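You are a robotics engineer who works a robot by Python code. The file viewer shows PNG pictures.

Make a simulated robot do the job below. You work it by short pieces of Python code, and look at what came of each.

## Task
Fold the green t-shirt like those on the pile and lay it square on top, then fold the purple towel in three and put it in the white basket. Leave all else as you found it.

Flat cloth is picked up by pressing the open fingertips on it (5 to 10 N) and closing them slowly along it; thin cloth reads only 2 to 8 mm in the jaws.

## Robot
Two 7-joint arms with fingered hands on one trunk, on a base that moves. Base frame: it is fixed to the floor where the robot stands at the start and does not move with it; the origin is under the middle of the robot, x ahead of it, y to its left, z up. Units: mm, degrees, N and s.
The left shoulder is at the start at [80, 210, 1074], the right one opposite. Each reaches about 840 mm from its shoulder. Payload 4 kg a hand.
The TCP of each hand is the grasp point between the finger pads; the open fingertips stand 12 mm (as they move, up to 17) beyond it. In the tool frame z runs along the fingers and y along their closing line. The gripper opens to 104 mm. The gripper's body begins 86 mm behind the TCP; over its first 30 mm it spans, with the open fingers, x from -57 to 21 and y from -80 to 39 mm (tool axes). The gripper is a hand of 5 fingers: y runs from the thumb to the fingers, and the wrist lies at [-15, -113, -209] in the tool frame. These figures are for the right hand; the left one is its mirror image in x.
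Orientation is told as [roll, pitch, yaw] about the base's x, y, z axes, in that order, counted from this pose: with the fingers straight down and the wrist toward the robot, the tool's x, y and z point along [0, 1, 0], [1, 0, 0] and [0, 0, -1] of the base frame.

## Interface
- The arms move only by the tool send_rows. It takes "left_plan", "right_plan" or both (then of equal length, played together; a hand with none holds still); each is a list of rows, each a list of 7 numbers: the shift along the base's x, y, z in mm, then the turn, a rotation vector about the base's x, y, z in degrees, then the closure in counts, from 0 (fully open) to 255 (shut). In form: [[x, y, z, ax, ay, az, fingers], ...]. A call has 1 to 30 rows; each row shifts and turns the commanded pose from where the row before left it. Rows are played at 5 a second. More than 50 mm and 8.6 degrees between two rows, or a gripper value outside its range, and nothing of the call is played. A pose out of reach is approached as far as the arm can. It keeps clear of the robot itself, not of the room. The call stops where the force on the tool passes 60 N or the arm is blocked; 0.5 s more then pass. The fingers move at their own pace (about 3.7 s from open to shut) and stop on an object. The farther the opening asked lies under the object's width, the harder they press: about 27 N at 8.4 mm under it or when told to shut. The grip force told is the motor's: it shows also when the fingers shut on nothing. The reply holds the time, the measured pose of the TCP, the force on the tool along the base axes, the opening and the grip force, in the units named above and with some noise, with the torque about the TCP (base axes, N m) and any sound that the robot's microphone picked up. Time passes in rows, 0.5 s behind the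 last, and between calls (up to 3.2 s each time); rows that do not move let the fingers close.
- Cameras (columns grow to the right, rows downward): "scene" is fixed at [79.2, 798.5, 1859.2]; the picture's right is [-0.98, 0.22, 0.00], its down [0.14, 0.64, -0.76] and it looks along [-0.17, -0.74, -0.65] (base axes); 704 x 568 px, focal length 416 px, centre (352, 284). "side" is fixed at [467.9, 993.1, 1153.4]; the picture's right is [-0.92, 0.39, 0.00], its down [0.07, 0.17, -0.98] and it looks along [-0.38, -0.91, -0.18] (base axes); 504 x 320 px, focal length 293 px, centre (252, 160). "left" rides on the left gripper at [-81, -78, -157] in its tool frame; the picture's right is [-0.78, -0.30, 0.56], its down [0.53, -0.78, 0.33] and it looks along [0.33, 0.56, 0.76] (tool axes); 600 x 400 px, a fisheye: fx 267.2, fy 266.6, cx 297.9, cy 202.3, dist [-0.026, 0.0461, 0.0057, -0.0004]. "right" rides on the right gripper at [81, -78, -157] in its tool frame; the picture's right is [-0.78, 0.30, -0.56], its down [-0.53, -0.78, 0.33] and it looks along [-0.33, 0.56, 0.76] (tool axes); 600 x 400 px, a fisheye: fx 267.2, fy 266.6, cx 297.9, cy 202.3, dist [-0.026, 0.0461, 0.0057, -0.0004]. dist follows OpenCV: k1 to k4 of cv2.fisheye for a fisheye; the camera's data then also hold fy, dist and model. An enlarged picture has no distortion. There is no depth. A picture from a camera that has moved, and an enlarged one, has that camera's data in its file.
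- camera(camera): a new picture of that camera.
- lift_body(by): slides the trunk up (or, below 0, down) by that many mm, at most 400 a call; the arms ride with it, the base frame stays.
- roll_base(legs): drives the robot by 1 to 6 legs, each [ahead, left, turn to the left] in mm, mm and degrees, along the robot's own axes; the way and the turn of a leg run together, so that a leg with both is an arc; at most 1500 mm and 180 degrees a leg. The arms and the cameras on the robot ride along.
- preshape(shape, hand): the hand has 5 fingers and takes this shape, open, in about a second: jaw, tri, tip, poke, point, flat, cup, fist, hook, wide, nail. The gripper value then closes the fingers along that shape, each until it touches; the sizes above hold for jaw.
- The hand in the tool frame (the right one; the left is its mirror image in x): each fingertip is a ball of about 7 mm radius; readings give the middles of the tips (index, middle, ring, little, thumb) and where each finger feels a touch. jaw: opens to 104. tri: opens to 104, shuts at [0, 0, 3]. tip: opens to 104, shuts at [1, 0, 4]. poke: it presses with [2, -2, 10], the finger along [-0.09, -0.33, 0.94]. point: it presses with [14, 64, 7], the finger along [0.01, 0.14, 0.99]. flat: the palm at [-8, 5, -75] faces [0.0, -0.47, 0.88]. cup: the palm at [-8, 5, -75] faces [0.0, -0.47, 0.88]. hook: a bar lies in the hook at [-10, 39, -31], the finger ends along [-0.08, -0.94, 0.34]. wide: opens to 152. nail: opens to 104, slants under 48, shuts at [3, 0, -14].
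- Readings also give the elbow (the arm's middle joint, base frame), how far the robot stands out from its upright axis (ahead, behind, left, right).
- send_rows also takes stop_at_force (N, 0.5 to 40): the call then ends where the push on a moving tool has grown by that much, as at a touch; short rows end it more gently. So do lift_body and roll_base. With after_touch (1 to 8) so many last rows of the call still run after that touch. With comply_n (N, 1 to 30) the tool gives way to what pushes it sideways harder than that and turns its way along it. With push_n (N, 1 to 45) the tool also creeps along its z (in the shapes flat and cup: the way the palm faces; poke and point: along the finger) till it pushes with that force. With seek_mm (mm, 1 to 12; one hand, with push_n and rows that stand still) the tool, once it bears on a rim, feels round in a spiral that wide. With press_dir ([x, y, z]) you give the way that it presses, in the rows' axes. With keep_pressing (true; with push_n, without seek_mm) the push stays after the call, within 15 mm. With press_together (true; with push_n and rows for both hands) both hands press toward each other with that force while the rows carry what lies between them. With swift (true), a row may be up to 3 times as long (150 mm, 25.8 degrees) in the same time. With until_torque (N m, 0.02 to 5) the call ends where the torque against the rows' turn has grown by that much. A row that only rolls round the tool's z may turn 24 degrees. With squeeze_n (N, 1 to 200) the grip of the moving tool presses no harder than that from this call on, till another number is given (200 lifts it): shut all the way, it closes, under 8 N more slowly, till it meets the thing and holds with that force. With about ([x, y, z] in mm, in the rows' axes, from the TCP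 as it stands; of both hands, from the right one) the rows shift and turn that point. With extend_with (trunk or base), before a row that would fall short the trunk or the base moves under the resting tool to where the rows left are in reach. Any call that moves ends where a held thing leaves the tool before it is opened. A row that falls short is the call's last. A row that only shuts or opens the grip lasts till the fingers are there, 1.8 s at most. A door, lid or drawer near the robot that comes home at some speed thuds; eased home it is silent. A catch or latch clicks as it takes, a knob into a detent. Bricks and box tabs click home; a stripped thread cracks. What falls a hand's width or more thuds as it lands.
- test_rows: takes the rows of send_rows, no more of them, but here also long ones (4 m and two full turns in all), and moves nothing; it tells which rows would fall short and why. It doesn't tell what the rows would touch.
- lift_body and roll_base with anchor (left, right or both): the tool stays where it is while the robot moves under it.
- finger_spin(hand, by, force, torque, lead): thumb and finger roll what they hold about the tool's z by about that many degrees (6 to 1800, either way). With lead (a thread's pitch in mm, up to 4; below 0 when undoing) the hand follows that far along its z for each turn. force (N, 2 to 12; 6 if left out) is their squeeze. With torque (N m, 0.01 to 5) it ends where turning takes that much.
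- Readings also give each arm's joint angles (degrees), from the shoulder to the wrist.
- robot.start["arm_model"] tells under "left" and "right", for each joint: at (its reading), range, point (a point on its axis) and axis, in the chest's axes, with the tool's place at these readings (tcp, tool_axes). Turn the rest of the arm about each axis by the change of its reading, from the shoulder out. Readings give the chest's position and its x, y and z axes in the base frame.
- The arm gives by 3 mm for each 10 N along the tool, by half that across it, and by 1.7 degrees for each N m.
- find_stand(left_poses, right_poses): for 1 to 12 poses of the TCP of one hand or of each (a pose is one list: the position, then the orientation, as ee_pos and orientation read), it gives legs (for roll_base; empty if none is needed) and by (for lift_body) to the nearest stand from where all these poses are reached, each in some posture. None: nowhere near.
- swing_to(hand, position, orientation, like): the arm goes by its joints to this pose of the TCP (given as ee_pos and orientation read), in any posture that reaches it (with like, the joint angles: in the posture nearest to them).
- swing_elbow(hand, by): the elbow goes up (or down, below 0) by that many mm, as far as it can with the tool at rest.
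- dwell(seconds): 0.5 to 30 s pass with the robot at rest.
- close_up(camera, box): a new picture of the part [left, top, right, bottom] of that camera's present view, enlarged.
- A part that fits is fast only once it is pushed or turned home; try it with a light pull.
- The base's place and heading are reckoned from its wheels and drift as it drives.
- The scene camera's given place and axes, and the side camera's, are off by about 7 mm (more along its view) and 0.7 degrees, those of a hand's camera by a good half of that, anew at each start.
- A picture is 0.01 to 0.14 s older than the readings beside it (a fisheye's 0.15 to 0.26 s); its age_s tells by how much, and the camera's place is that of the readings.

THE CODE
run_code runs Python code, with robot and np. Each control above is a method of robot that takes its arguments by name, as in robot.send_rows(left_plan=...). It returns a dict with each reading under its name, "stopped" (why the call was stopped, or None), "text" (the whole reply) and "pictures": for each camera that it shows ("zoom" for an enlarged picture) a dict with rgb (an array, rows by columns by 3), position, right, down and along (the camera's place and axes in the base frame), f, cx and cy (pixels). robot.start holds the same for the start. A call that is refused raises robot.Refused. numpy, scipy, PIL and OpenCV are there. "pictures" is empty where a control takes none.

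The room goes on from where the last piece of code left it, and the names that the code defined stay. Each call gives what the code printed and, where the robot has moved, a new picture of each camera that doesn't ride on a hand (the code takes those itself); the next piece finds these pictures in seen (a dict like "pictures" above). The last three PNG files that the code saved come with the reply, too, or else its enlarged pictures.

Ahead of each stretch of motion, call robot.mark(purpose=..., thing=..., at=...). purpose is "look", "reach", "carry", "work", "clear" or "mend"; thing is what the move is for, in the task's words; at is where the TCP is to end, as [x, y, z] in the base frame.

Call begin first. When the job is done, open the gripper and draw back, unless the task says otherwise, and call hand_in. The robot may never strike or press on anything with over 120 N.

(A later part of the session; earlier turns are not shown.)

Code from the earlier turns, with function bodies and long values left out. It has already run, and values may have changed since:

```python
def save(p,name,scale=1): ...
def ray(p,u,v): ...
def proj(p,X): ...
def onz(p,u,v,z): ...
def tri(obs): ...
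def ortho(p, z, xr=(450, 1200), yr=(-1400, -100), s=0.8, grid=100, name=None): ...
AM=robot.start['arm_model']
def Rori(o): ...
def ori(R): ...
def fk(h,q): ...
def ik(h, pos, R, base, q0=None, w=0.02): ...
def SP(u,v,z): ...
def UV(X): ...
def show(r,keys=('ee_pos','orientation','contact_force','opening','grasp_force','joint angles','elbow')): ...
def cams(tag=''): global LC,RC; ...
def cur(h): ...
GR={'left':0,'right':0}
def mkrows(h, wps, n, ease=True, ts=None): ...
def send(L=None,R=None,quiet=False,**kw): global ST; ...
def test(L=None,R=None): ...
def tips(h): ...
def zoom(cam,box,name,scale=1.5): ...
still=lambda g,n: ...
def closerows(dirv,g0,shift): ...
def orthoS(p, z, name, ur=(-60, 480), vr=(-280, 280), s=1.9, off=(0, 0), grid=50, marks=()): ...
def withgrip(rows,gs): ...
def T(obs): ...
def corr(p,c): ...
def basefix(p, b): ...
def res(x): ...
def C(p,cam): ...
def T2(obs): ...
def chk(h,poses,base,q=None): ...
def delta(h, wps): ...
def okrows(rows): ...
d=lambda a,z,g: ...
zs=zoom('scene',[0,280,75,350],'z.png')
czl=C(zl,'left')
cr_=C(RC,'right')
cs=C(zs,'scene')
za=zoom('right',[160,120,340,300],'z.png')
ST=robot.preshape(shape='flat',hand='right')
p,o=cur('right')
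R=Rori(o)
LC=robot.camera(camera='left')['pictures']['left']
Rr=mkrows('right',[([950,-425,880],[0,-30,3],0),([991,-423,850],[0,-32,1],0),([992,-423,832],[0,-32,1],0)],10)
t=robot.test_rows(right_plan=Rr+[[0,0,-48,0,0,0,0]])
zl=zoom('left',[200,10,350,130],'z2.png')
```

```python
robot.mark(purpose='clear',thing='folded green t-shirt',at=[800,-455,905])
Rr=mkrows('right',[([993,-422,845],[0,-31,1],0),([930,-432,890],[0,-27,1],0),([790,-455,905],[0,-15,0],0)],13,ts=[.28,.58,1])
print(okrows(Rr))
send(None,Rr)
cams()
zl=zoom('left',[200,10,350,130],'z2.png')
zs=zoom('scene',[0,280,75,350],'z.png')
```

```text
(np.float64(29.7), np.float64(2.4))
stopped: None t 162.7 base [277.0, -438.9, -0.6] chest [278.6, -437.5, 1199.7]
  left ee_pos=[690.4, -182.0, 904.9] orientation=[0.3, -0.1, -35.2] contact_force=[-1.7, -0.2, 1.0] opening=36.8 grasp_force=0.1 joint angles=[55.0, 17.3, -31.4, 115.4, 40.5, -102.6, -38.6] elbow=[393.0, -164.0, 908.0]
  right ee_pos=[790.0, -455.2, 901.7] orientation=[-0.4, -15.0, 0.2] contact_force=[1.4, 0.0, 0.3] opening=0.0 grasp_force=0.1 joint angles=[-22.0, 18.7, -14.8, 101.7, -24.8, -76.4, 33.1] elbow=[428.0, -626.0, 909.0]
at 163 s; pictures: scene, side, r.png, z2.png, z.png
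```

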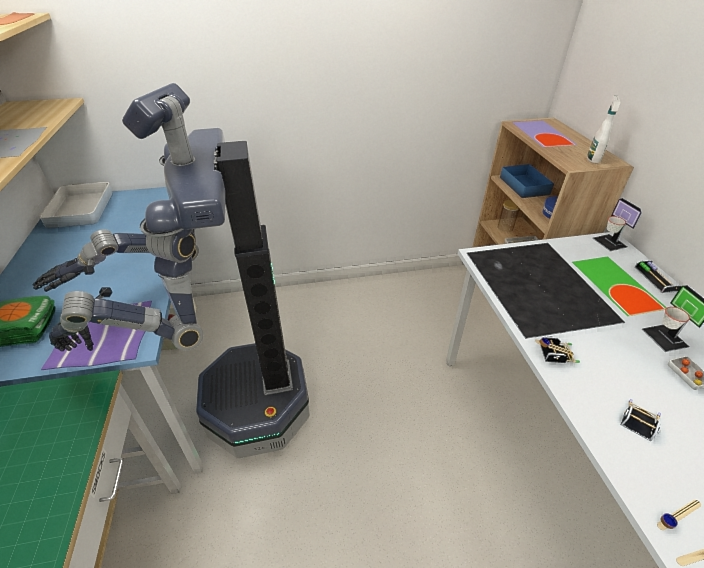

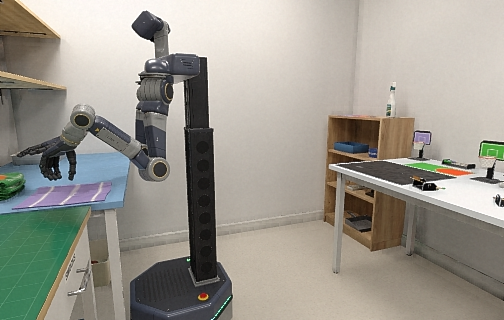

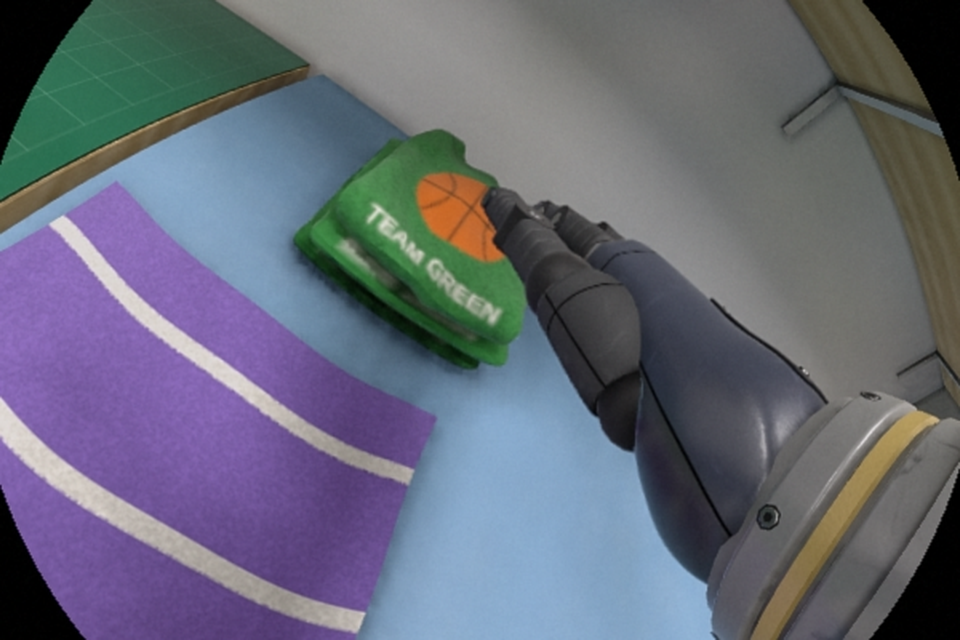

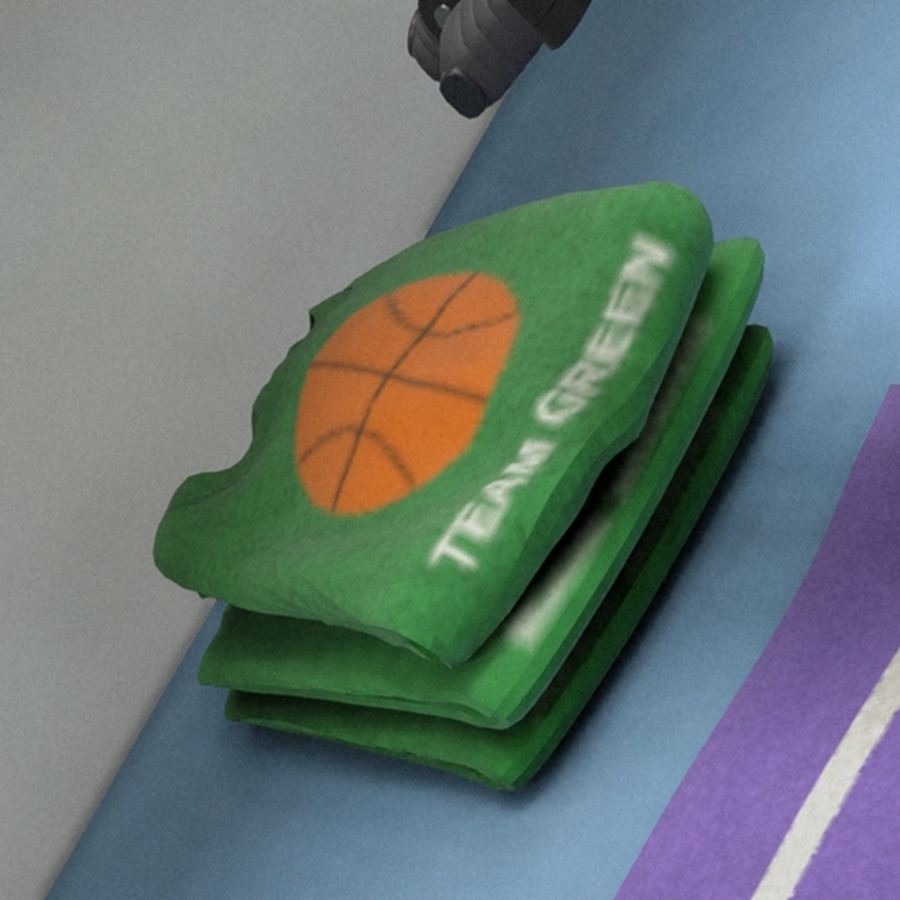

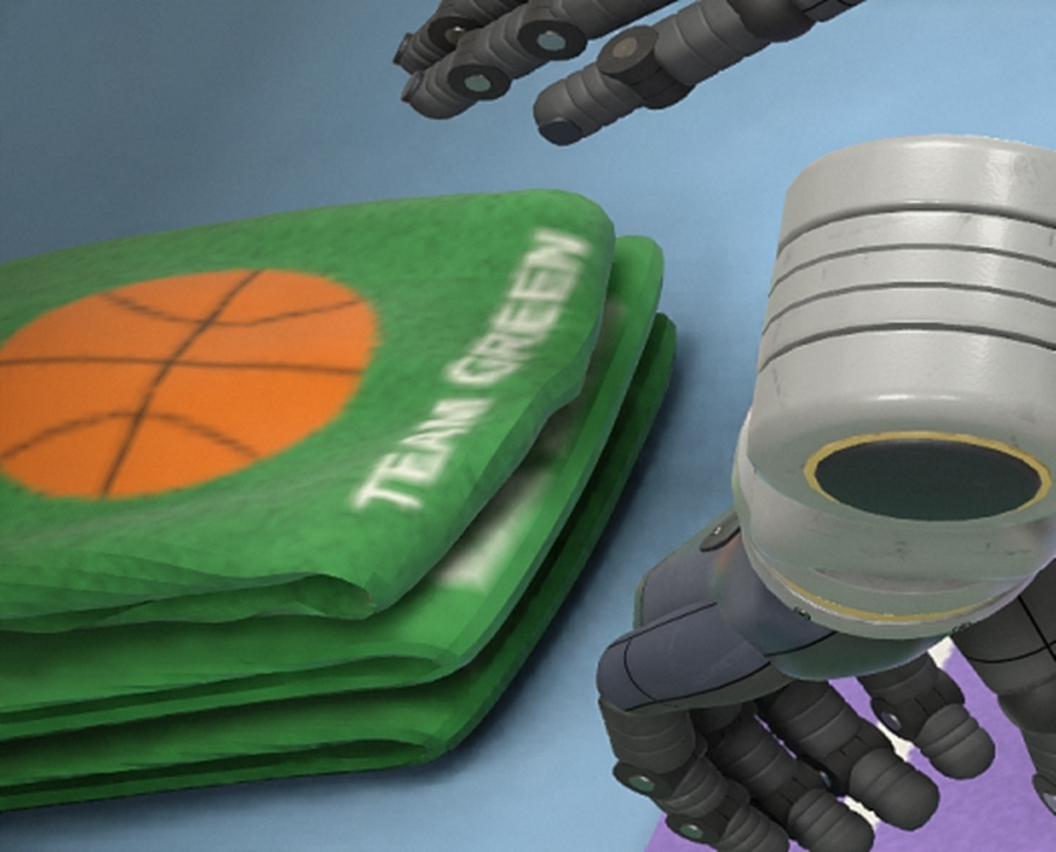

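```python
print(ST['text'])
cams()
```

```text
time: 162.7
left_ee_pos: [690.4, -182.0, 904.9]
left_orientation: [0.3, -0.1, -35.2]
left_contact_force: [-1.7, -0.2, 1.0]
left_wrist_torque: [0.03, -0.19, 0.12]
left_opening: 36.8
left_grasp_force: 0.1
left_shape: jaw
left_fingertips: [[-6.2, 25.0, 3.9], [11.1, 25.3, 3.0], [28.0, 26.3, 0.4], [42.7, 28.3, -12.4], [1.0, -25.7, 3.6]]
left_joint angles: [55.0, 17.3, -31.4, 115.4, 40.5, -102.6, -38.6]
left_elbow: [393.0, -164.0, 908.0]
right_ee_pos: [790.0, -455.2, 901.7]
right_orientation: [-0.4, -15.0, 0.2]
right_contact_force: [1.4, 0.0, 0.3]
right_wrist_torque: [0.12, 0.01, -0.02]
right_opening: 0.0
right_grasp_force: 0.1
right_shape: flat
right_fingertips: [[11.8, 96.8, -25.2], [-10.9, 105.4, -20.1], [-32.6, 98.0, -24.1], [-55.6, 75.2, -35.9], [41.1, 56.2, -46.6]]
right_joint angles: [-22.0, 18.7, -14.8, 101.7, -24.8, -76.4, 33.1]
right_elbow: [428.0, -626.0, 909.0]
right joints allow a turn about the tool's z of: [160.0, -230.0]
trunk travel left (down, up): [-575.0, 265.0]
robot x, y, heading: [277.0, -438.9, -0.6]
stands out: [620.0, 270.0, 390.0, 290.0]
chest position: [278.6, -437.5, 1199.7]
chest axes: [[0.9999, -0.0124, -0.0021], [0.0124, 0.9999, -0.0007], [0.0021, 0.0007, 1.0]]
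at 163 s; pictures: l.png, r.png
```

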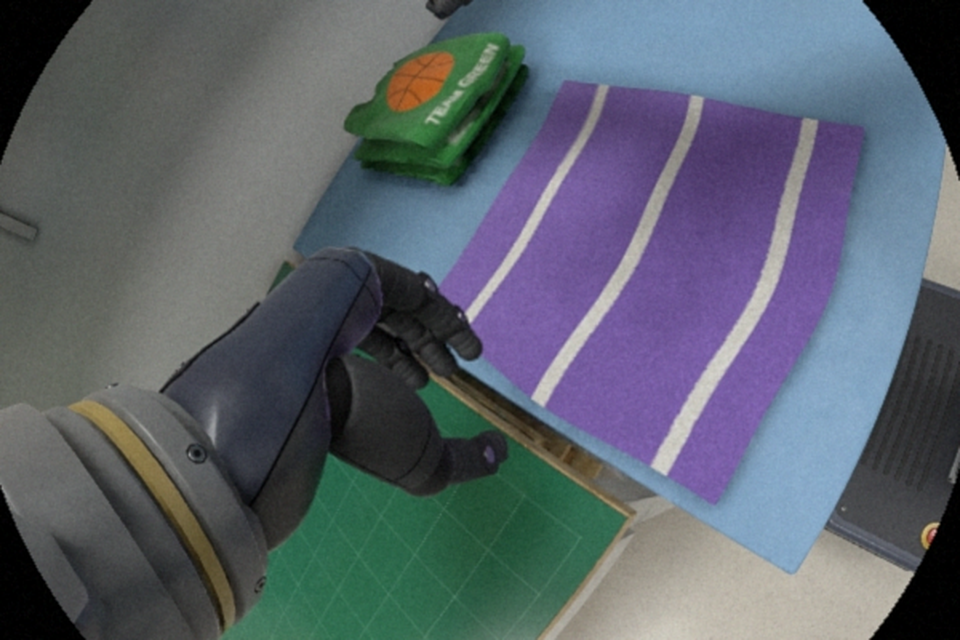

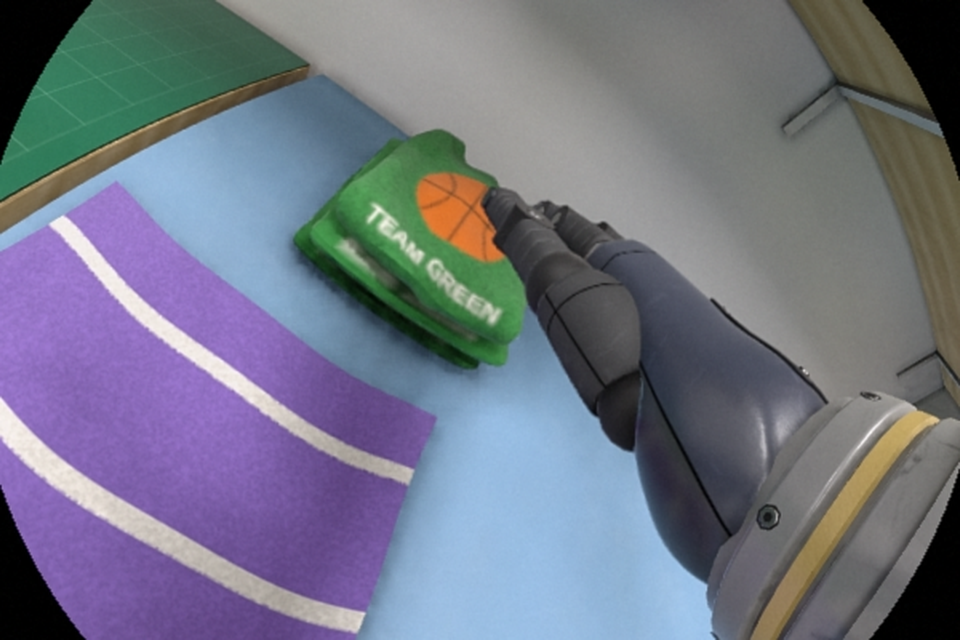

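```python
sc=robot.camera(camera='scene')['pictures']['scene'];save(sc,'sc.png',1.5)
LCc=C(LC,'left');RCc=C(RC,'right')
ortho(LCc,804,(480,1180),(-620,-100),1.4,50,'o1.png')
ortho(RCc,804,(480,1180),(-620,-100),1.4,50,'o2.png')
```

```text
at 163 s; pictures: sc.png, o1.png, o2.png
```

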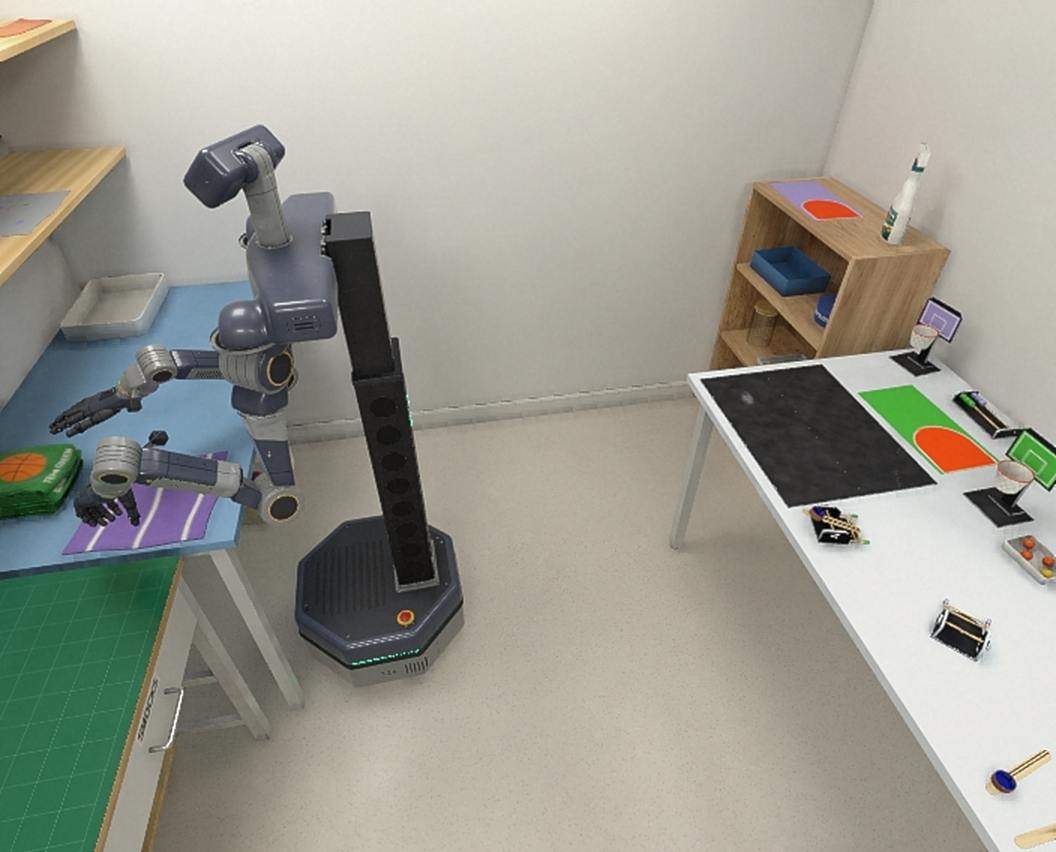

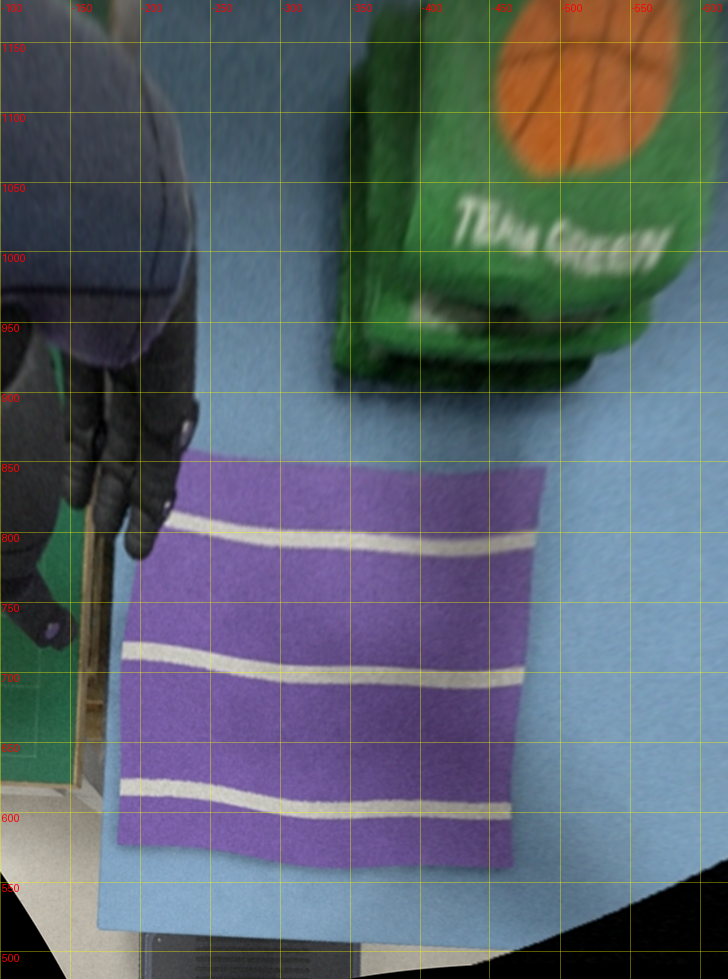

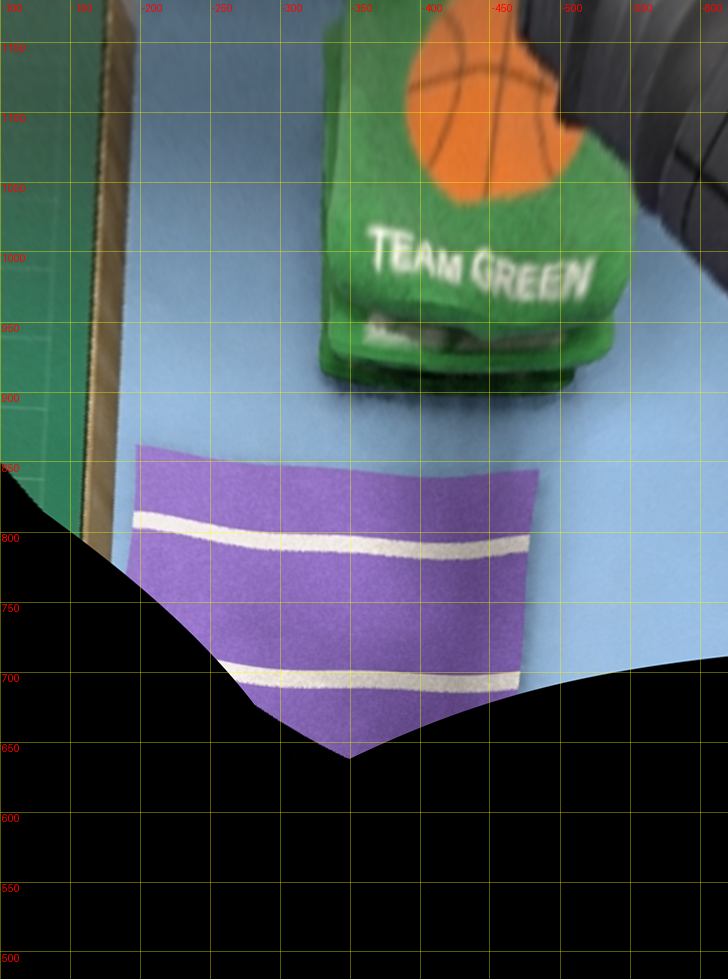

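```python
zl=zoom('left',[200,0,360,130],'zl.png',1.5)
zr=zoom('right',[170,60,370,240],'zr.png',1.5)
sd=robot.camera(camera='side')['pictures']['side']
print(proj(C(sd,'side'),[[890,-430,838],[1110,-430,838]]))
save(sd,'sd.png',2)
print(zl['rgb'].shape,zr['rgb'].shape)
```

```text
[[ 20.04009921 184.03790881]
 [-52.08084309 190.37064073]]
(600, 600, 3) (600, 600, 3)
at 163 s; pictures: zl.png, zr.png, sd.png
```

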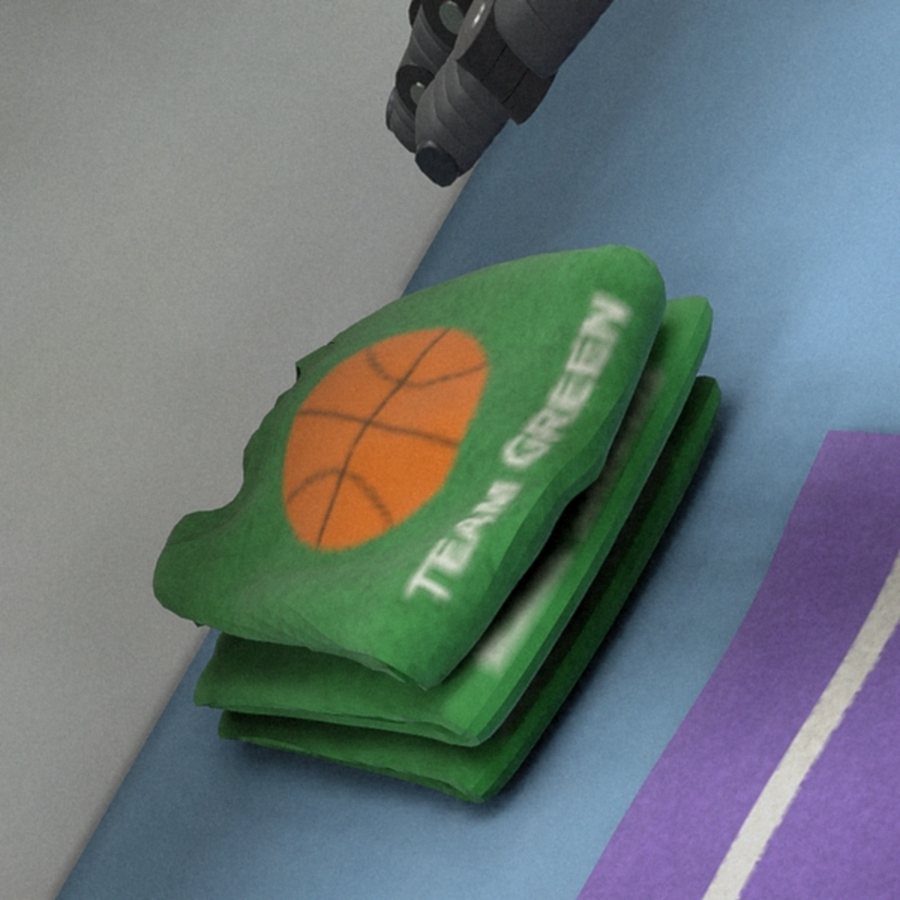

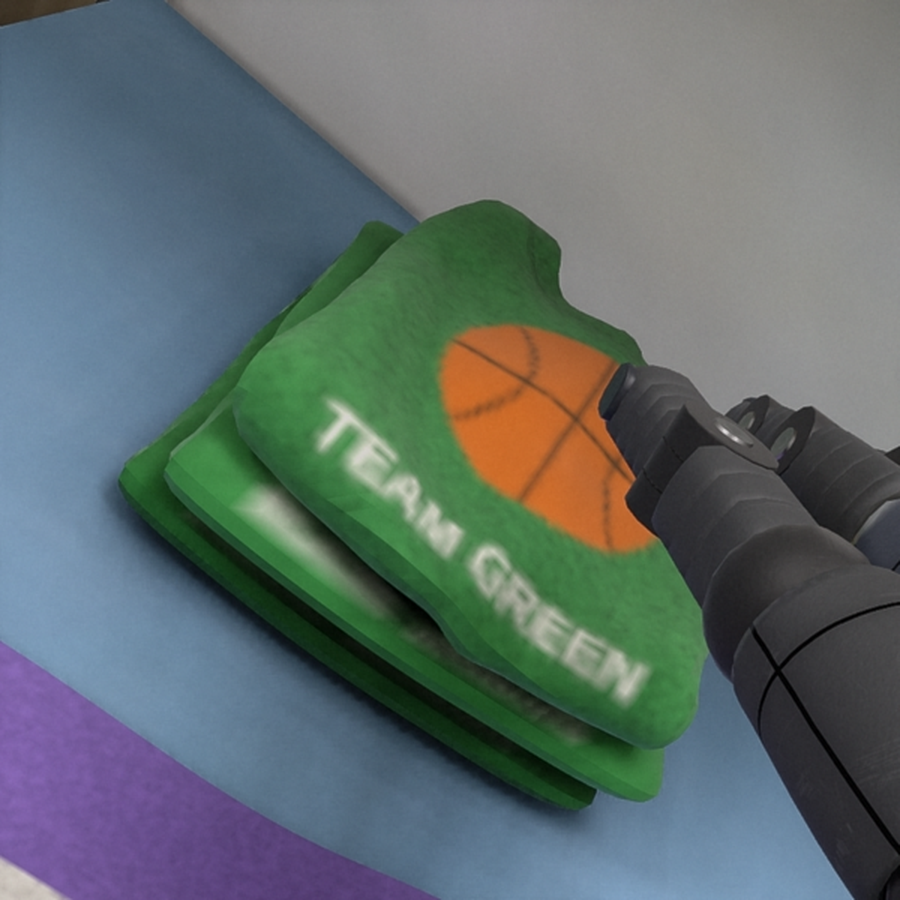

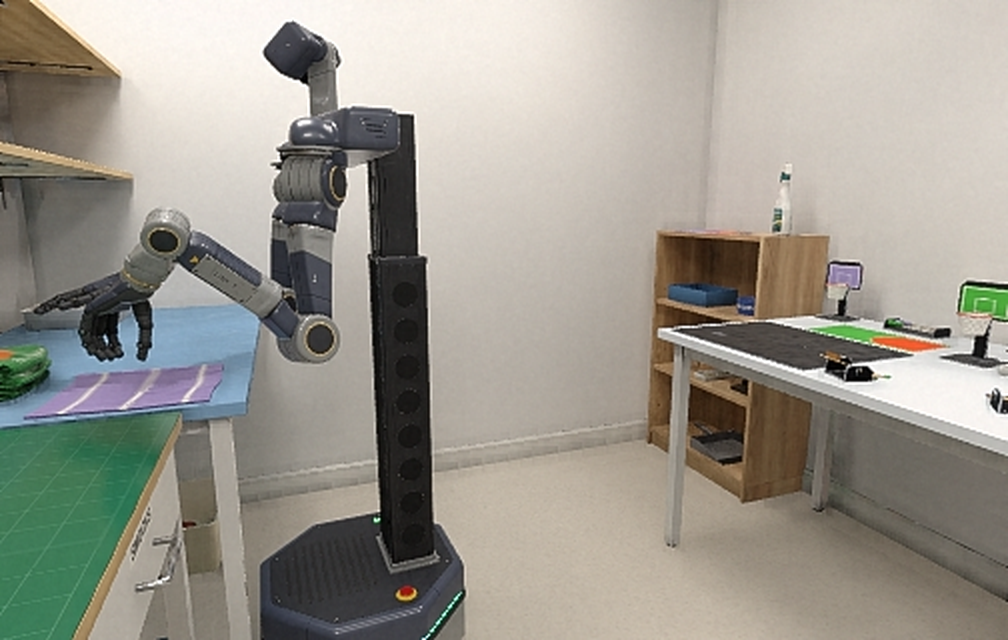

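```python
zlc=C(zl,'left');zrc=C(zr,'right')
def t2(a,b): return T2([(zlc,a[0]/1.5,a[1]/1.5),(zrc,b[0]/1.5,b[1]/1.5)])
print('ball centre',t2((371,424),(579,419)))
print('T',t2((412,583),(338,410)))
print('N',t2((610,303),(643,670)))
print('near-left corner',t2((425,685),(238,410)))
print('near-right corner',t2((650,265),(675,742)))
print('far-left',t2((160,570),(490,203)))
print('pile top NL',t2((472,742),(168,470)), 'pile top NR',t2((708,300),(657,797)),'FL',t2((195,700),(372,222)))
print('towel FR',T2([(LCc,564/1.6,80/1.6),(RCc,437/1.6,416/1.6)]))
for n,(u,v) in dict(NL=(716,503),NR=(865,127),FR=(564,80)).items(): print(n,onz(LCc,u/1.6,v/1.6,804).round())
print('FL',onz(RCc,118/1.6,181/1.6,804).round(),'FR',onz(RCc,437/1.6,416/1.6,804).round())
```

```text
ball centre ([972.5, -430.9, 883.1], [1.1, 1.1])
T ([906.9, -369.6, 876.6], [0.1, 0.1])
N ([895.2, -478.3, 871.6], [2.4, 2.4])
near-left corner ([909.3, -349.1, 854.7], [1.1, 1.1])
near-right corner ([892.8, -500.3, 862.8], [1.2, 1.2])
far-left ([1067.2, -371.4, 883.4], [1.2, 1.2])
pile top NL ([898.8, -342.7, 833.7], [0.1, 0.1]) pile top NR ([893.9, -514.6, 837.5], [0.3, 0.3]) FL ([1072.0, -339.9, 844.7], [0.6, 0.6])
towel FR ([839.8, -482.3, 810.5], [0.5, 0.5])
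NL [ 576. -185.  804.]
NR [ 559. -466.  804.]
FR [ 846. -489.  804.]
FL [ 863. -199.  804.] FR [ 845. -485.  804.]
at 163 s; pictures: none, as the robot has not moved
```

```python
th=np.radians(-3.6);eS=np.array([np.cos(th),np.sin(th),0]);eW=np.array([-np.sin(th),np.cos(th),0])
# towel outline from masks
def towel_pts(p,z=804):
    im=np.array(ortho(p,z,(500,900),(-520,-150),2,0)).astype(int)
    r,g,b=im[...,0],im[...,1],im[...,2]
    m=((r>g+12)&(b>g+25))|((r>170)&(abs(r-b)<25)&(abs(r-g)<20))
    return m
mL=towel_pts(LCc);mR=towel_pts(RCc)
for y in (-200,-220,-240,-260,-300,-340,-380,-400,-420,-440,-460):
    c=int((-150-y)*2)
    a=np.where(mL[:,c])[0];a=a[(a>60)&(a<720)];b=np.where(mR[:,c])[0];b=b[b>60]
    print(y,'near',900-a.max()/2,'far L',900-a.min()/2,'far R',900-b.min()/2)
print(AM['left']['range'])
O=np.array([564.,-326.,0])
TW=lambda s,w,z:O+s*eS+w*eW+np.array([0,0,z])
OL=lambda p:[-5,p,-11.6]
OR=lambda p:[5,p,4.4]
for base in [(277,-439,-0.6,1199),(200,-310,-3.6,1199),(160,-305,-3.6,1199),(200,-310,-3.6,1260)]:
    print(base)
    seq=[(252,815,0),(200,870,-25),(150,830,-40),(90,822,10),(28,815,0),(135,835,35),(195,815,25),(10,830,-35)]
    chk('left',[(TW(s,85,z),OL(p)) for s,z,p in seq],base)
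    chk('right',[(TW(s,-85,z),OR(p)) for s,z,p in seq],base)
```

```text
11.6] err 0.0 [ 59. -46.   3. 119.  78. -73. -99.] elbow [ 239. -424. 1004.] wrist [ 379. -167.  935.]
   right [ 810. -427.  815.] [5, 0, 4.4] err 0.0 [-20.  25. -11.  81.  -8. -71.  28.] elbow [ 458. -615.  920.] wrist [ 700. -468. 1022.]
   right [ 758. -423.  870.] [5, -25, 4.4] err 0.0 [-25.   4. -15. 104. -33. -55.  42.] elbow [ 358. -652.  899.] wrist [ 571. -471. 1010.]
   right [ 708. -420.  830.] [5, -40, 4.4] err 0.0 [-32. -11. -17.  98. -76. -41.  83.] elbow [ 290. -694.  909.] wrist [ 491. -470.  916.]
   right [ 648. -416.  822.] [5, 10, 4.4] err 0.0 [-31.  10. -12. 105. -11. -91.  38.] elbow [ 383. -636.  901.] wrist [ 575. -455. 1046.]
   right [ 587. -413.  815.] [5, 0, 4.4] err 0.0 [-38.  -5. -19. 115. -27. -82.  50.] elbow [ 320. -682.  903.] wrist [ 476. -454. 1022.]
   right [ 693. -419.  835.] [5, 35, 4.4] err 0.0 [ -27.   33.   -3.   79.    5. -109.   29.] elbow [ 486. -583.  938.] wrist [ 722. -450. 1070.]
   right [ 753. -423.  815.] [5, 25, 4.4] err 0.0 [-24.  34.  -4.  73.   1. -95.  26.] elbow [ 493. -588.  941.] wrist [ 741. -457. 1051.]
   right [ 569. -411.  830.] [5, -35, 4.4] err 0.0 [-62. -20. -19. 107. -78. -71.  90.] elbow [ 303. -756.  924.] wrist [ 360. -461.  935.]
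(200, -310, -3.6, 1199)
   left [ 821. -257.  815.] [-5, 0, -11.6] err 0.0 [ 11.  37. -34.  69.  15. -64.  16.] elbow [455. -72. 949.] wrist [ 716. -202. 1022.]
   left [ 769. -254.  870.] [-5, -25, -11.6] err 0.0 [ 17.  11. -32.  98.   1. -45.  10.] elbow [327. -85. 901.] wrist [ 589. -183. 1010.]
   left [ 719. -251.  830.] [-5, -40, -11.6] err 0.0 [  8. -10. -18.  98.   6. -11.  -6.] elbow [ 218. -103.  907.] wrist [ 510. -174.  916.]
   left [ 659. -247.  822.] [-5, 10, -11.6] err 0.0 [  2.  14. -19. 101.   4. -87.  12.] elbow [346. -99. 903.] wrist [ 592. -199. 1046.]
   left [ 597. -243.  815.] [-5, 0, -11.6] err 0.0 [  1.  -8. -18. 117.  -4. -72.  10.] elbow [232. -95. 904.] wrist [ 493. -188. 1022.]
   left [ 704. -250.  835.] [-5, 35, -11.6] err 0.0 [  -5.   41.  -10.   67.   11. -105.   11.] elbow [ 472. -129.  960.] wrist [ 736. -222. 1070.]
   left [ 764. -253.  815.] [-5, 25, -11.6] err 0.0 [ -5.  43. -10.  59.  10. -90.   9.] elbow [ 481. -128.  967.] wrist [ 756. -218. 1051.]
   left [ 579. -242.  830.] [-5, -35, -11.6] err 0.0 [  1. -38. -14. 116.  -5.  -6.  -0.] elbow [ 90. -91. 975.] wrist [ 379. -167.  935.]
   right [ 810. -427.  815.] [5, 0, 4.4] err 0.0 [ -7.  34.  -5.  69.   4. -65.   6.] elbow [ 414. -515.  939.] wrist [ 700. -468. 1022.]
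   right [ 758. -423.  870.] [5, -25, 4.4] err 0.0 [ -8.  10.  -6.  98.  -1. -45.   7.] elbow [ 296. -523.  901.] wrist [ 571. -471. 1010.]
   right [ 708. -420.  830.] [5, -40, 4.4] err 0.0 [ -1. -10. -13.  97. -13. -11.  15.] elbow [ 196. -525.  907.] wrist [ 492. -470.  916.]
   right [ 648. -416.  822.] [5, 10, 4.4] err 0.0 [ -4.  14. -13. 100.   3. -87.  13.] elbow [ 320. -527.  904.] wrist [ 575. -455. 1046.]
   right [ 587. -413.  815.] [5, 0, 4.4] err 0.0 [ -6.  -7. -14. 116.  -5. -72.  13.] elbow [ 210. -530.  904.] wrist [ 476. -454. 1022.]
   right [ 693. -419.  835.] [5, 35, 4.4] err 0.0 [  -9.   41.   -7.   66.    9. -105.   11.] elbow [ 447. -509.  961.] wrist [ 722. -450. 1070.]
   right [ 753. -423.  815.] [5, 25, 4.4] err 0.0 [ -8.  43.  -7.  59.   8. -90.   9.] elbow [ 456. -511.  968.] wrist [ 741. -457. 1051.]
   right [ 569. -411.  830.] [5, -35, 4.4] err 0.0 [  5. -38. -18. 115.  -8.  -6.   1.] elbow [  65. -500.  976.] wrist [ 360. -461.  935.]
(160, -305, -3.6, 1199)
   left [ 821. -257.  815.] [-5, 0, -11.6] err 0.0 [  7.  44. -32.  57.  18. -59.  14.] elbow [447. -78. 972.] wrist [ 716. -202. 1022.]
   left [ 769. -254.  870.] [-5, -25, -11.6] err 0.0 [ 14.  18. -30.  90.   2. -44.  13.] elbow [327. -75. 909.] wrist [ 589. -183. 1010.]
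   left [ 719. -251.  830.] [-5, -40, -11.6] err 0.0 [ 15.  -2. -26.  91.   2. -12.   1.] elbow [220. -96. 900.] wrist [ 510. -174.  916.]
   left [ 659. -247.  822.] [-5, 10, -11.6] err 0.0 [  7.  22. -26.  92.   8. -85.  15.] elbow [347. -84. 914.] wrist [ 592. -199. 1046.]
   left [ 597. -243.  815.] [-5, 0, -11.6] err 0.0 [  8.   1. -25. 110.  -1. -73.  11.] elbow [236. -92. 899.] wrist [ 493. -188. 1022.]
   left [ 704. -250.  835.] [-5, 35, -11.6] err 0.0 [ -4.  49. -15.  54.  15. -99.  12.] elbow [ 465. -121.  989.] wrist [ 736. -222. 1070.]
   left [ 764. -253.  815.] [-5, 25, -11.6] err 0.0 [ -4.  52. -15.  45.  15. -84.   9.] elbow [ 475. -122. 1000.] wrist [ 756. -218. 1051.]
   left [ 579. -242.  830.] [-5, -35, -11.6] err 0.0 [  3. -29. -15. 112.  -4. -12.   1.] elbow [ 88. -91. 946.] wrist [ 379. -167.  935.]
   right [ 810. -427.  815.] [5, 0, 4.4] err 0.0 [ -7.  41.  -4.  57.   5. -61.   4.] elbow [ 408. -507.  961.] wrist [ 700. -468. 1022.]
   right [ 758. -423.  870.] [5, -25, 4.4] err 0.0 [ -8.  17.  -5.  90.   2. -44.   5.] elbow [ 292. -515.  907.] wrist [ 571. -471. 1010.]
   right [ 708. -420.  830.] [5, -40, 4.4] err 0.0 [ -7.  -2.  -6.  91.  -7. -12.  11.] elbow [ 196. -522.  900.] wrist [ 492. -470.  916.]
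   right [ 648. -416.  822.] [5, 10, 4.4] err 0.0 [ -9.  21.  -6.  92.   3. -85.  10.] elbow [ 312. -512.  912.] wrist [ 575. -455. 1046.]
   right [ 587. -413.  815.] [5, 0, 4.4] err 0.0 [-11.   1.  -7. 109.  -2. -73.  12.] elbow [ 210. -523.  899.] wrist [ 476. -454. 1022.]
   right [ 693. -419.  835.] [5, 35, 4.4] err 0.0 [ -10.   49.   -3.   53.    6. -100.    8.] elbow [ 436. -495.  987.] wrist [ 722. -450. 1070.]
   right [ 753. -423.  815.] [5, 25, 4.4] err 0.0 [ -9.  52.  -3.  44.   6. -84.   6.] elbow [ 447. -497.  999.] wrist [ 741. -457. 1051.]
   right [ 569. -411.  830.] [5, -35, 4.4] err 0.0 [  3. -29. -16. 112. -11. -12.   7.] elbow [  63. -506.  946.] wrist [ 360. -461.  935.]
(200, -310, -3.6, 1260)
   left [ 821. -257.  815.] [-5, 0, -11.6] err 0.0 [  9.  34. -34.  61.  14. -53.  15.] elbow [ 443.  -77. 1002.] wrist [ 716. -202. 1022.]
   left [ 769. -254.  870.] [-5, -25, -11.6] err 0.0 [ 16.   7. -30.  90.   0. -34.   9.] elbow [308. -90. 960.] wrist [ 589. -183. 1010.]
   left [ 719. -251.  830.] [-5, -40, -11.6] err 0.0 [ -1.  -9. -11.  85.  -4.   1.   6.] elbow [225. -95. 967.] wrist [ 510. -174.  916.]
   left [ 659. -247.  822.] [-5, 10, -11.6] err 0.0 [ -4.   9. -12.  94.   2. -75.  10.] elbow [ 320. -103.  961.] wrist [ 592. -199. 1046.]
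   left [ 597. -243.  815.] [-5, 0, -11.6] err 0.0 [ -5. -11. -12. 107.  -4. -59.  10.] elbow [214. -88. 970.] wrist [ 493. -188. 1022.]
   left [ 704. -250.  835.] [-5, 35, -11.6] err 0.0 [ -8.  37.  -7.  60.   8. -95.   9.] elbow [ 455. -134. 1010.] wrist [ 736. -222. 1070.]
   left [ 764. -253.  815.] [-5, 25, -11.6] err 0.0 [ -7.  41.  -7.  52.   7. -80.   7.] elbow [ 468. -135. 1019.] wrist [ 756. -218. 1051.]
   left [ 579. -242.  830.] [-5, -35, -11.6] err 0.0 [  0. -35. -12. 103.  -0.   4.  -3.] elbow [ 103.  -89. 1026.] wrist [ 379. -167.  935.]
   right [ 810. -427.  815.] [5, 0, 4.4] err 0.0 [ -7.  31.  -6.  60.   5. -54.   6.] elbow [ 404. -517.  994.] wrist [ 700. -468. 1022.]
   right [ 758. -423.  870.] [5, -25, 4.4] err 0.0 [ -7.   6.  -6.  89.  -1. -34.   8.] elbow [ 279. -524.  960.] wrist [ 571. -471. 1010.]
   right [ 708. -420.  830.] [5, -40, 4.4] err 0.0 [ 12.  -9. -23.  85.  -3.   1.   3.] elbow [ 198. -513.  968.] wrist [ 492. -470.  916.]
   right [ 648. -416.  822.] [5, 10, 4.4] err 0.0 [  6.  10. -25.  93.   3. -75.  14.] elbow [ 298. -537.  962.] wrist [ 575. -455. 1046.]
   right [ 587. -413.  815.] [5, 0, 4.4] err 0.0 [  5. -11. -22. 107.  -6. -59.  10.] elbow [ 187. -519.  970.] wrist [ 476. -454. 1022.]
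   right [ 693. -419.  835.] [5, 35, 4.4] err 0.0 [ -5.  38. -14.  60.  13. -94.  13.] elbow [ 436. -524. 1013.] wrist [ 722. -450. 1070.]
   right [ 753. -423.  815.] [5, 25, 4.4] err 0.0 [ -5.  41. -14.  51.  12. -79.  10.] elbow [ 449. -524. 1023.] wrist [ 741. -457. 1051.]
   right [ 569. -411.  830.] [5, -35, 4.4] err 0.0 [  4. -35. -16. 102.  -0.   4.  -5.] elbow [  77. -503. 1026.] wrist [ 360. -461.  935.]
at 163 s; pictures: none, as the robot has not moved
```

```python
for y in (-200,-220,-240,-260,-300,-340,-380,-400,-420,-440,-460):
    c=int((-150-y)*2)
    a=np.where(mL[:,c])[0];a=a[(a>60)&(a<720)];b=np.where(mR[:,c])[0];b=b[b>60]
    print(y,'near',900-a.max()/2,'far L',900-a.min()/2,'far R',900-b.min()/2)
print(AM['left']['range'])
print(tips('right'),tips('left'))
for x in (600,650,700,750,800,830):
    r=int((900-x)*2);a=np.where(mL[r])[0];b=np.where(mR[r])[0]
    print(x,-150-a.min()/2,-150-a.max()/2,(-150-b.min()/2,-150-b.max()/2) if len(b) else None)
```

```text
-200 near 577.5 far L 779.5 far R 861.0
-220 near 577.0 far L 809.0 far R 858.0
-240 near 576.0 far L 856.5 far R 853.5
-260 near 573.0 far L 852.0 far R 850.0
-300 near 565.5 far L 848.5 far R 847.0
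-340 near 561.0 far L 846.0 far R 844.5
-380 near 563.5 far L 841.5 far R 840.0
-400 near 564.0 far L 839.0 far R 838.0
-420 near 563.0 far L 839.0 far R 838.0
-440 near 562.0 far L 840.0 far R 839.5
-460 near 562.0 far L 841.5 far R 842.0
[[-107.0, 107.0], [-66.0, 124.0], [-147.0, 147.0], [2.0, 147.0], [-164.0, 164.0], [-115.0, 115.0], [-172.0, 172.0]]
[[ 877. -443.  951.]
 [ 887. -466.  948.]
 [ 878. -487.  951.]
 [ 853. -510.  956.]
 [ 832. -414.  961.]] [[ 707. -201.  901.]
 [ 717. -188.  902.]
 [ 728. -174.  905.]
 [ 738. -163.  918.]
 [ 670. -166.  901.]]
600 -186.0 -373.5 None
650 -187.0 -465.0 (np.float64(-325.5), np.float64(-375.0))
700 -187.0 -472.5 (np.float64(-263.0), np.float64(-471.0))
750 -194.0 -474.5 (np.float64(-212.5), np.float64(-474.0))
800 -212.5 -463.0 (np.float64(-195.0), np.float64(-477.0))
830 -225.5 -483.5 (np.float64(-197.5), np.float64(-481.5))
at 163 s; pictures: none, as the robot has not moved
```

```python
robot.mark(purpose='reach',thing='purple towel',at=[815,-340,815])
ST=robot.roll_base(legs=[[-78,118,-3]]);show(ST)
ST=robot.preshape(shape='jaw',hand='right');GR['right']=0;show(ST)
cams();LCc=C(LC,'left');RCc=C(RC,'right')
ortho(LCc,804,(500,950),(-560,-110),2,50,'o1.png')
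ortho(RCc,804,(500,950),(-560,-110),2,50,'o2.png')
```

```text
stopped: None t 164.5 base [205.0, -319.4, -4.0] chest [204.9, -316.4, 1199.7]
  left ee_pos=[629.6, -83.3, 904.9] orientation=[0.3, -0.2, -38.2] contact_force=[-2.3, -1.2, -0.9] opening=36.8 grasp_force=0.0 joint angles=[55.0, 17.2, -31.4, 115.5, 40.5, -102.6, -38.6] elbow=[334.0, -51.0, 908.0]
  right ee_pos=[714.6, -361.7, 901.9] orientation=[-0.5, -15.1, -2.8] contact_force=[3.6, -1.2, -1.3] opening=0.0 grasp_force=0.2 joint angles=[-22.0, 18.6, -14.8, 101.8, -24.8, -76.4, 33.1] elbow=[344.0, -514.0, 909.0]
stopped: None t 165.4 base [204.9, -319.4, -4.0] chest [205.4, -317.6, 1199.7]
  left ee_pos=[630.2, -84.4, 905.0] orientation=[0.3, -0.1, -38.2] contact_force=[-2.4, -0.6, -0.4] opening=36.8 grasp_force=0.0 joint angles=[55.0, 17.3, -31.4, 115.4, 40.5, -102.6, -38.6] elbow=[334.0, -51.0, 908.0]
  right ee_pos=[715.1, -363.0, 901.3] orientation=[-0.5, -15.0, -2.8] contact_force=[1.5, -0.1, -0.6] opening=99.5 grasp_force=0.1 joint angles=[-22.0, 18.6, -14.8, 101.7, -24.8, -76.4, 33.1] elbow=[344.0, -514.0, 909.0]
at 165 s; pictures: scene, side, r.png, o1.png, o2.png
```

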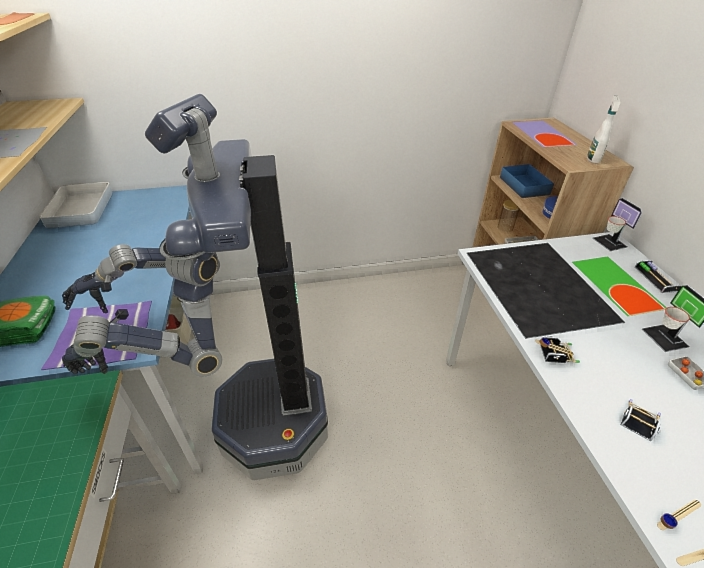

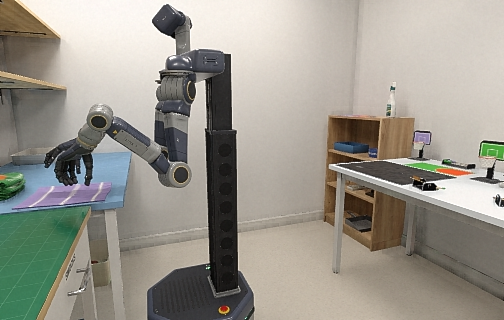

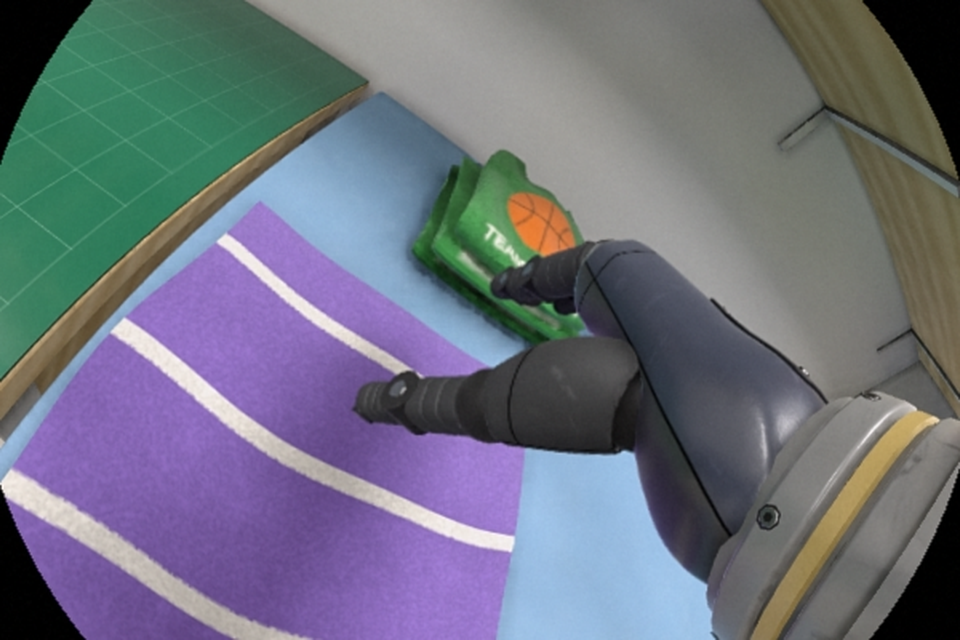

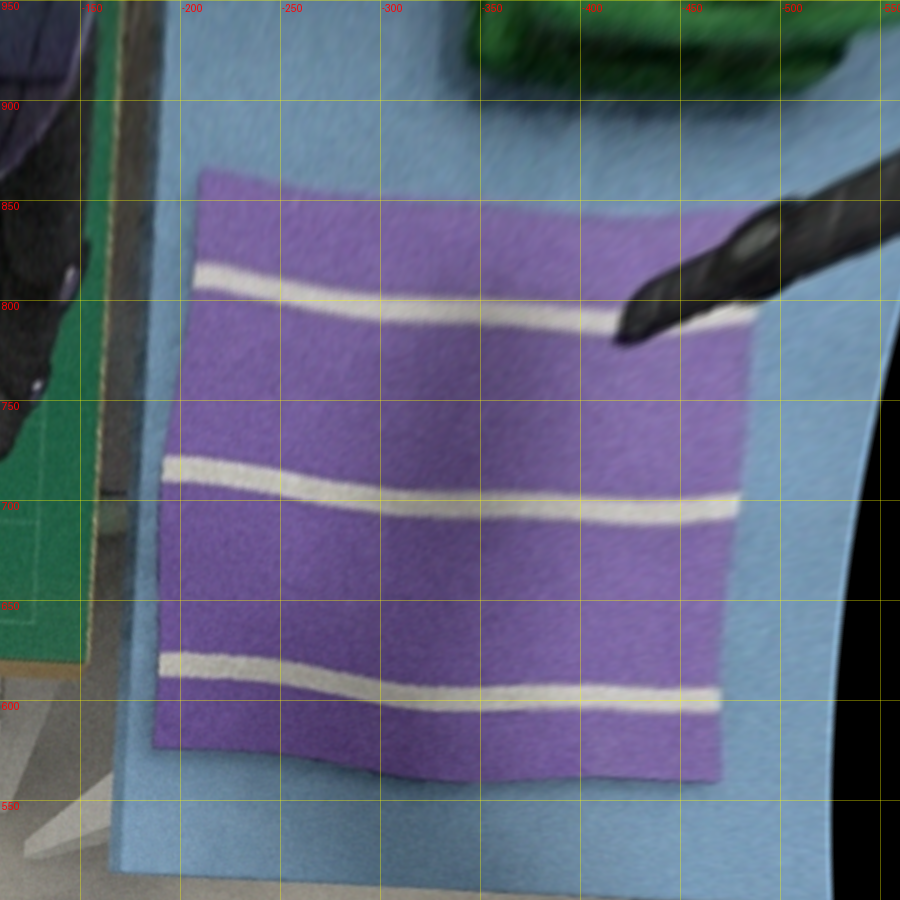

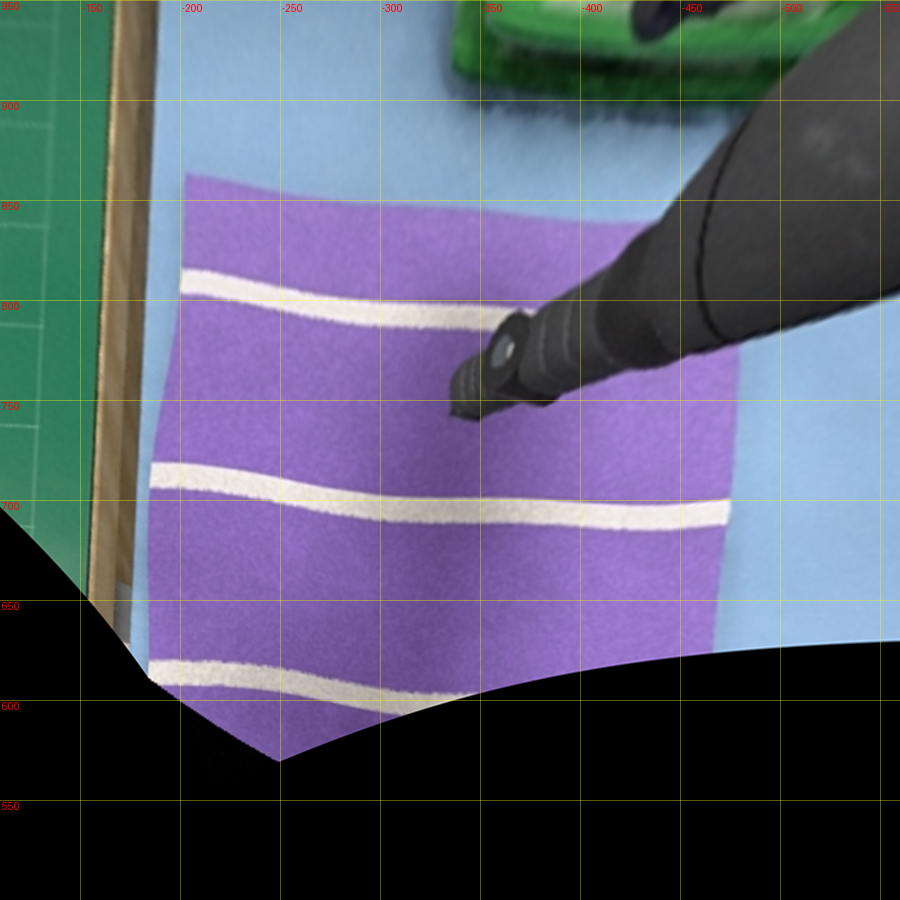

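```python
robot.mark(purpose='reach',thing='purple towel',at=[816,-345,818])
g=175
PL=np.array([822.,-257,818]);PR=np.array([809.,-431,818])
L=mkrows('left',[(PL+[-18,18,42],[-4,-2,-15],g),(PL,OL(0),g)],14,ts=[0.68,1])
R=mkrows('right',[(PR+[-12,3,40],[4,-3,3.5],g),(PR,OR(0),g)],14,ts=[0.68,1])
withgrip(R,np.minimum(g,np.arange(1,15)*15))
print(okrows(L),okrows(R))
t=test(L,R)
if 'short' not in t['text'] or 'no row' in t['text'].lower():
    send(L,R);print(tips('left'),tips('right'));cams()
```

```text
(np.float64(32.7), np.float64(3.2)) (np.float64(15.2), np.float64(1.9))
TEST every row is in reach
left fingertips at the last pose, as now bent (base frame): [[845.0, -268.0, 815.0], [848.0, -251.0, 814.0], [853.0, -235.0, 816.0], [858.0, -219.0, 826.0], [796.0, -251.0, 815.0]]
right fingertips at the last pose, as now bent (base frame): [[867.0, -419.0, 816.0], [871.0, -436.0, 814.0], [876.0, -453.0, 818.0], [873.0, -472.0, 835.0], [756.0, -427.0, 815.0]]
stopped: None t 169.3 base [204.9, -319.5, -4.0] chest [206.5, -318.3, 1199.3]
  left ee_pos=[821.7, -257.0, 818.0] orientation=[-4.9, -0.2, -11.9] contact_force=[-1.4, 0.5, 0.1] opening=34.0 grasp_force=0.0 joint angles=[14.9, 36.0, -37.6, 72.6, 16.7, -64.3, 15.7] elbow=[455.0, -70.0, 947.0]
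  right ee_pos=[809.2, -429.8, 818.5] orientation=[5.2, -0.3, 4.5] contact_force=[0.7, -2.1, 0.9] opening=32.9 grasp_force=0.0 joint angles=[-8.3, 32.4, -5.7, 71.6, 3.9, -66.0, 7.2] elbow=[413.0, -524.0, 935.0]
[[ 844. -268.  814.]
 [ 847. -252.  813.]
 [ 851. -235.  815.]
 [ 857. -221.  827.]
 [ 798. -252.  815.]] [[ 832. -422.  815.]
 [ 834. -438.  814.]
 [ 835. -455.  816.]
 [ 839. -471.  827.]
 [ 785. -431.  815.]]
at 169 s; pictures: scene, side, l.png, r.png
```

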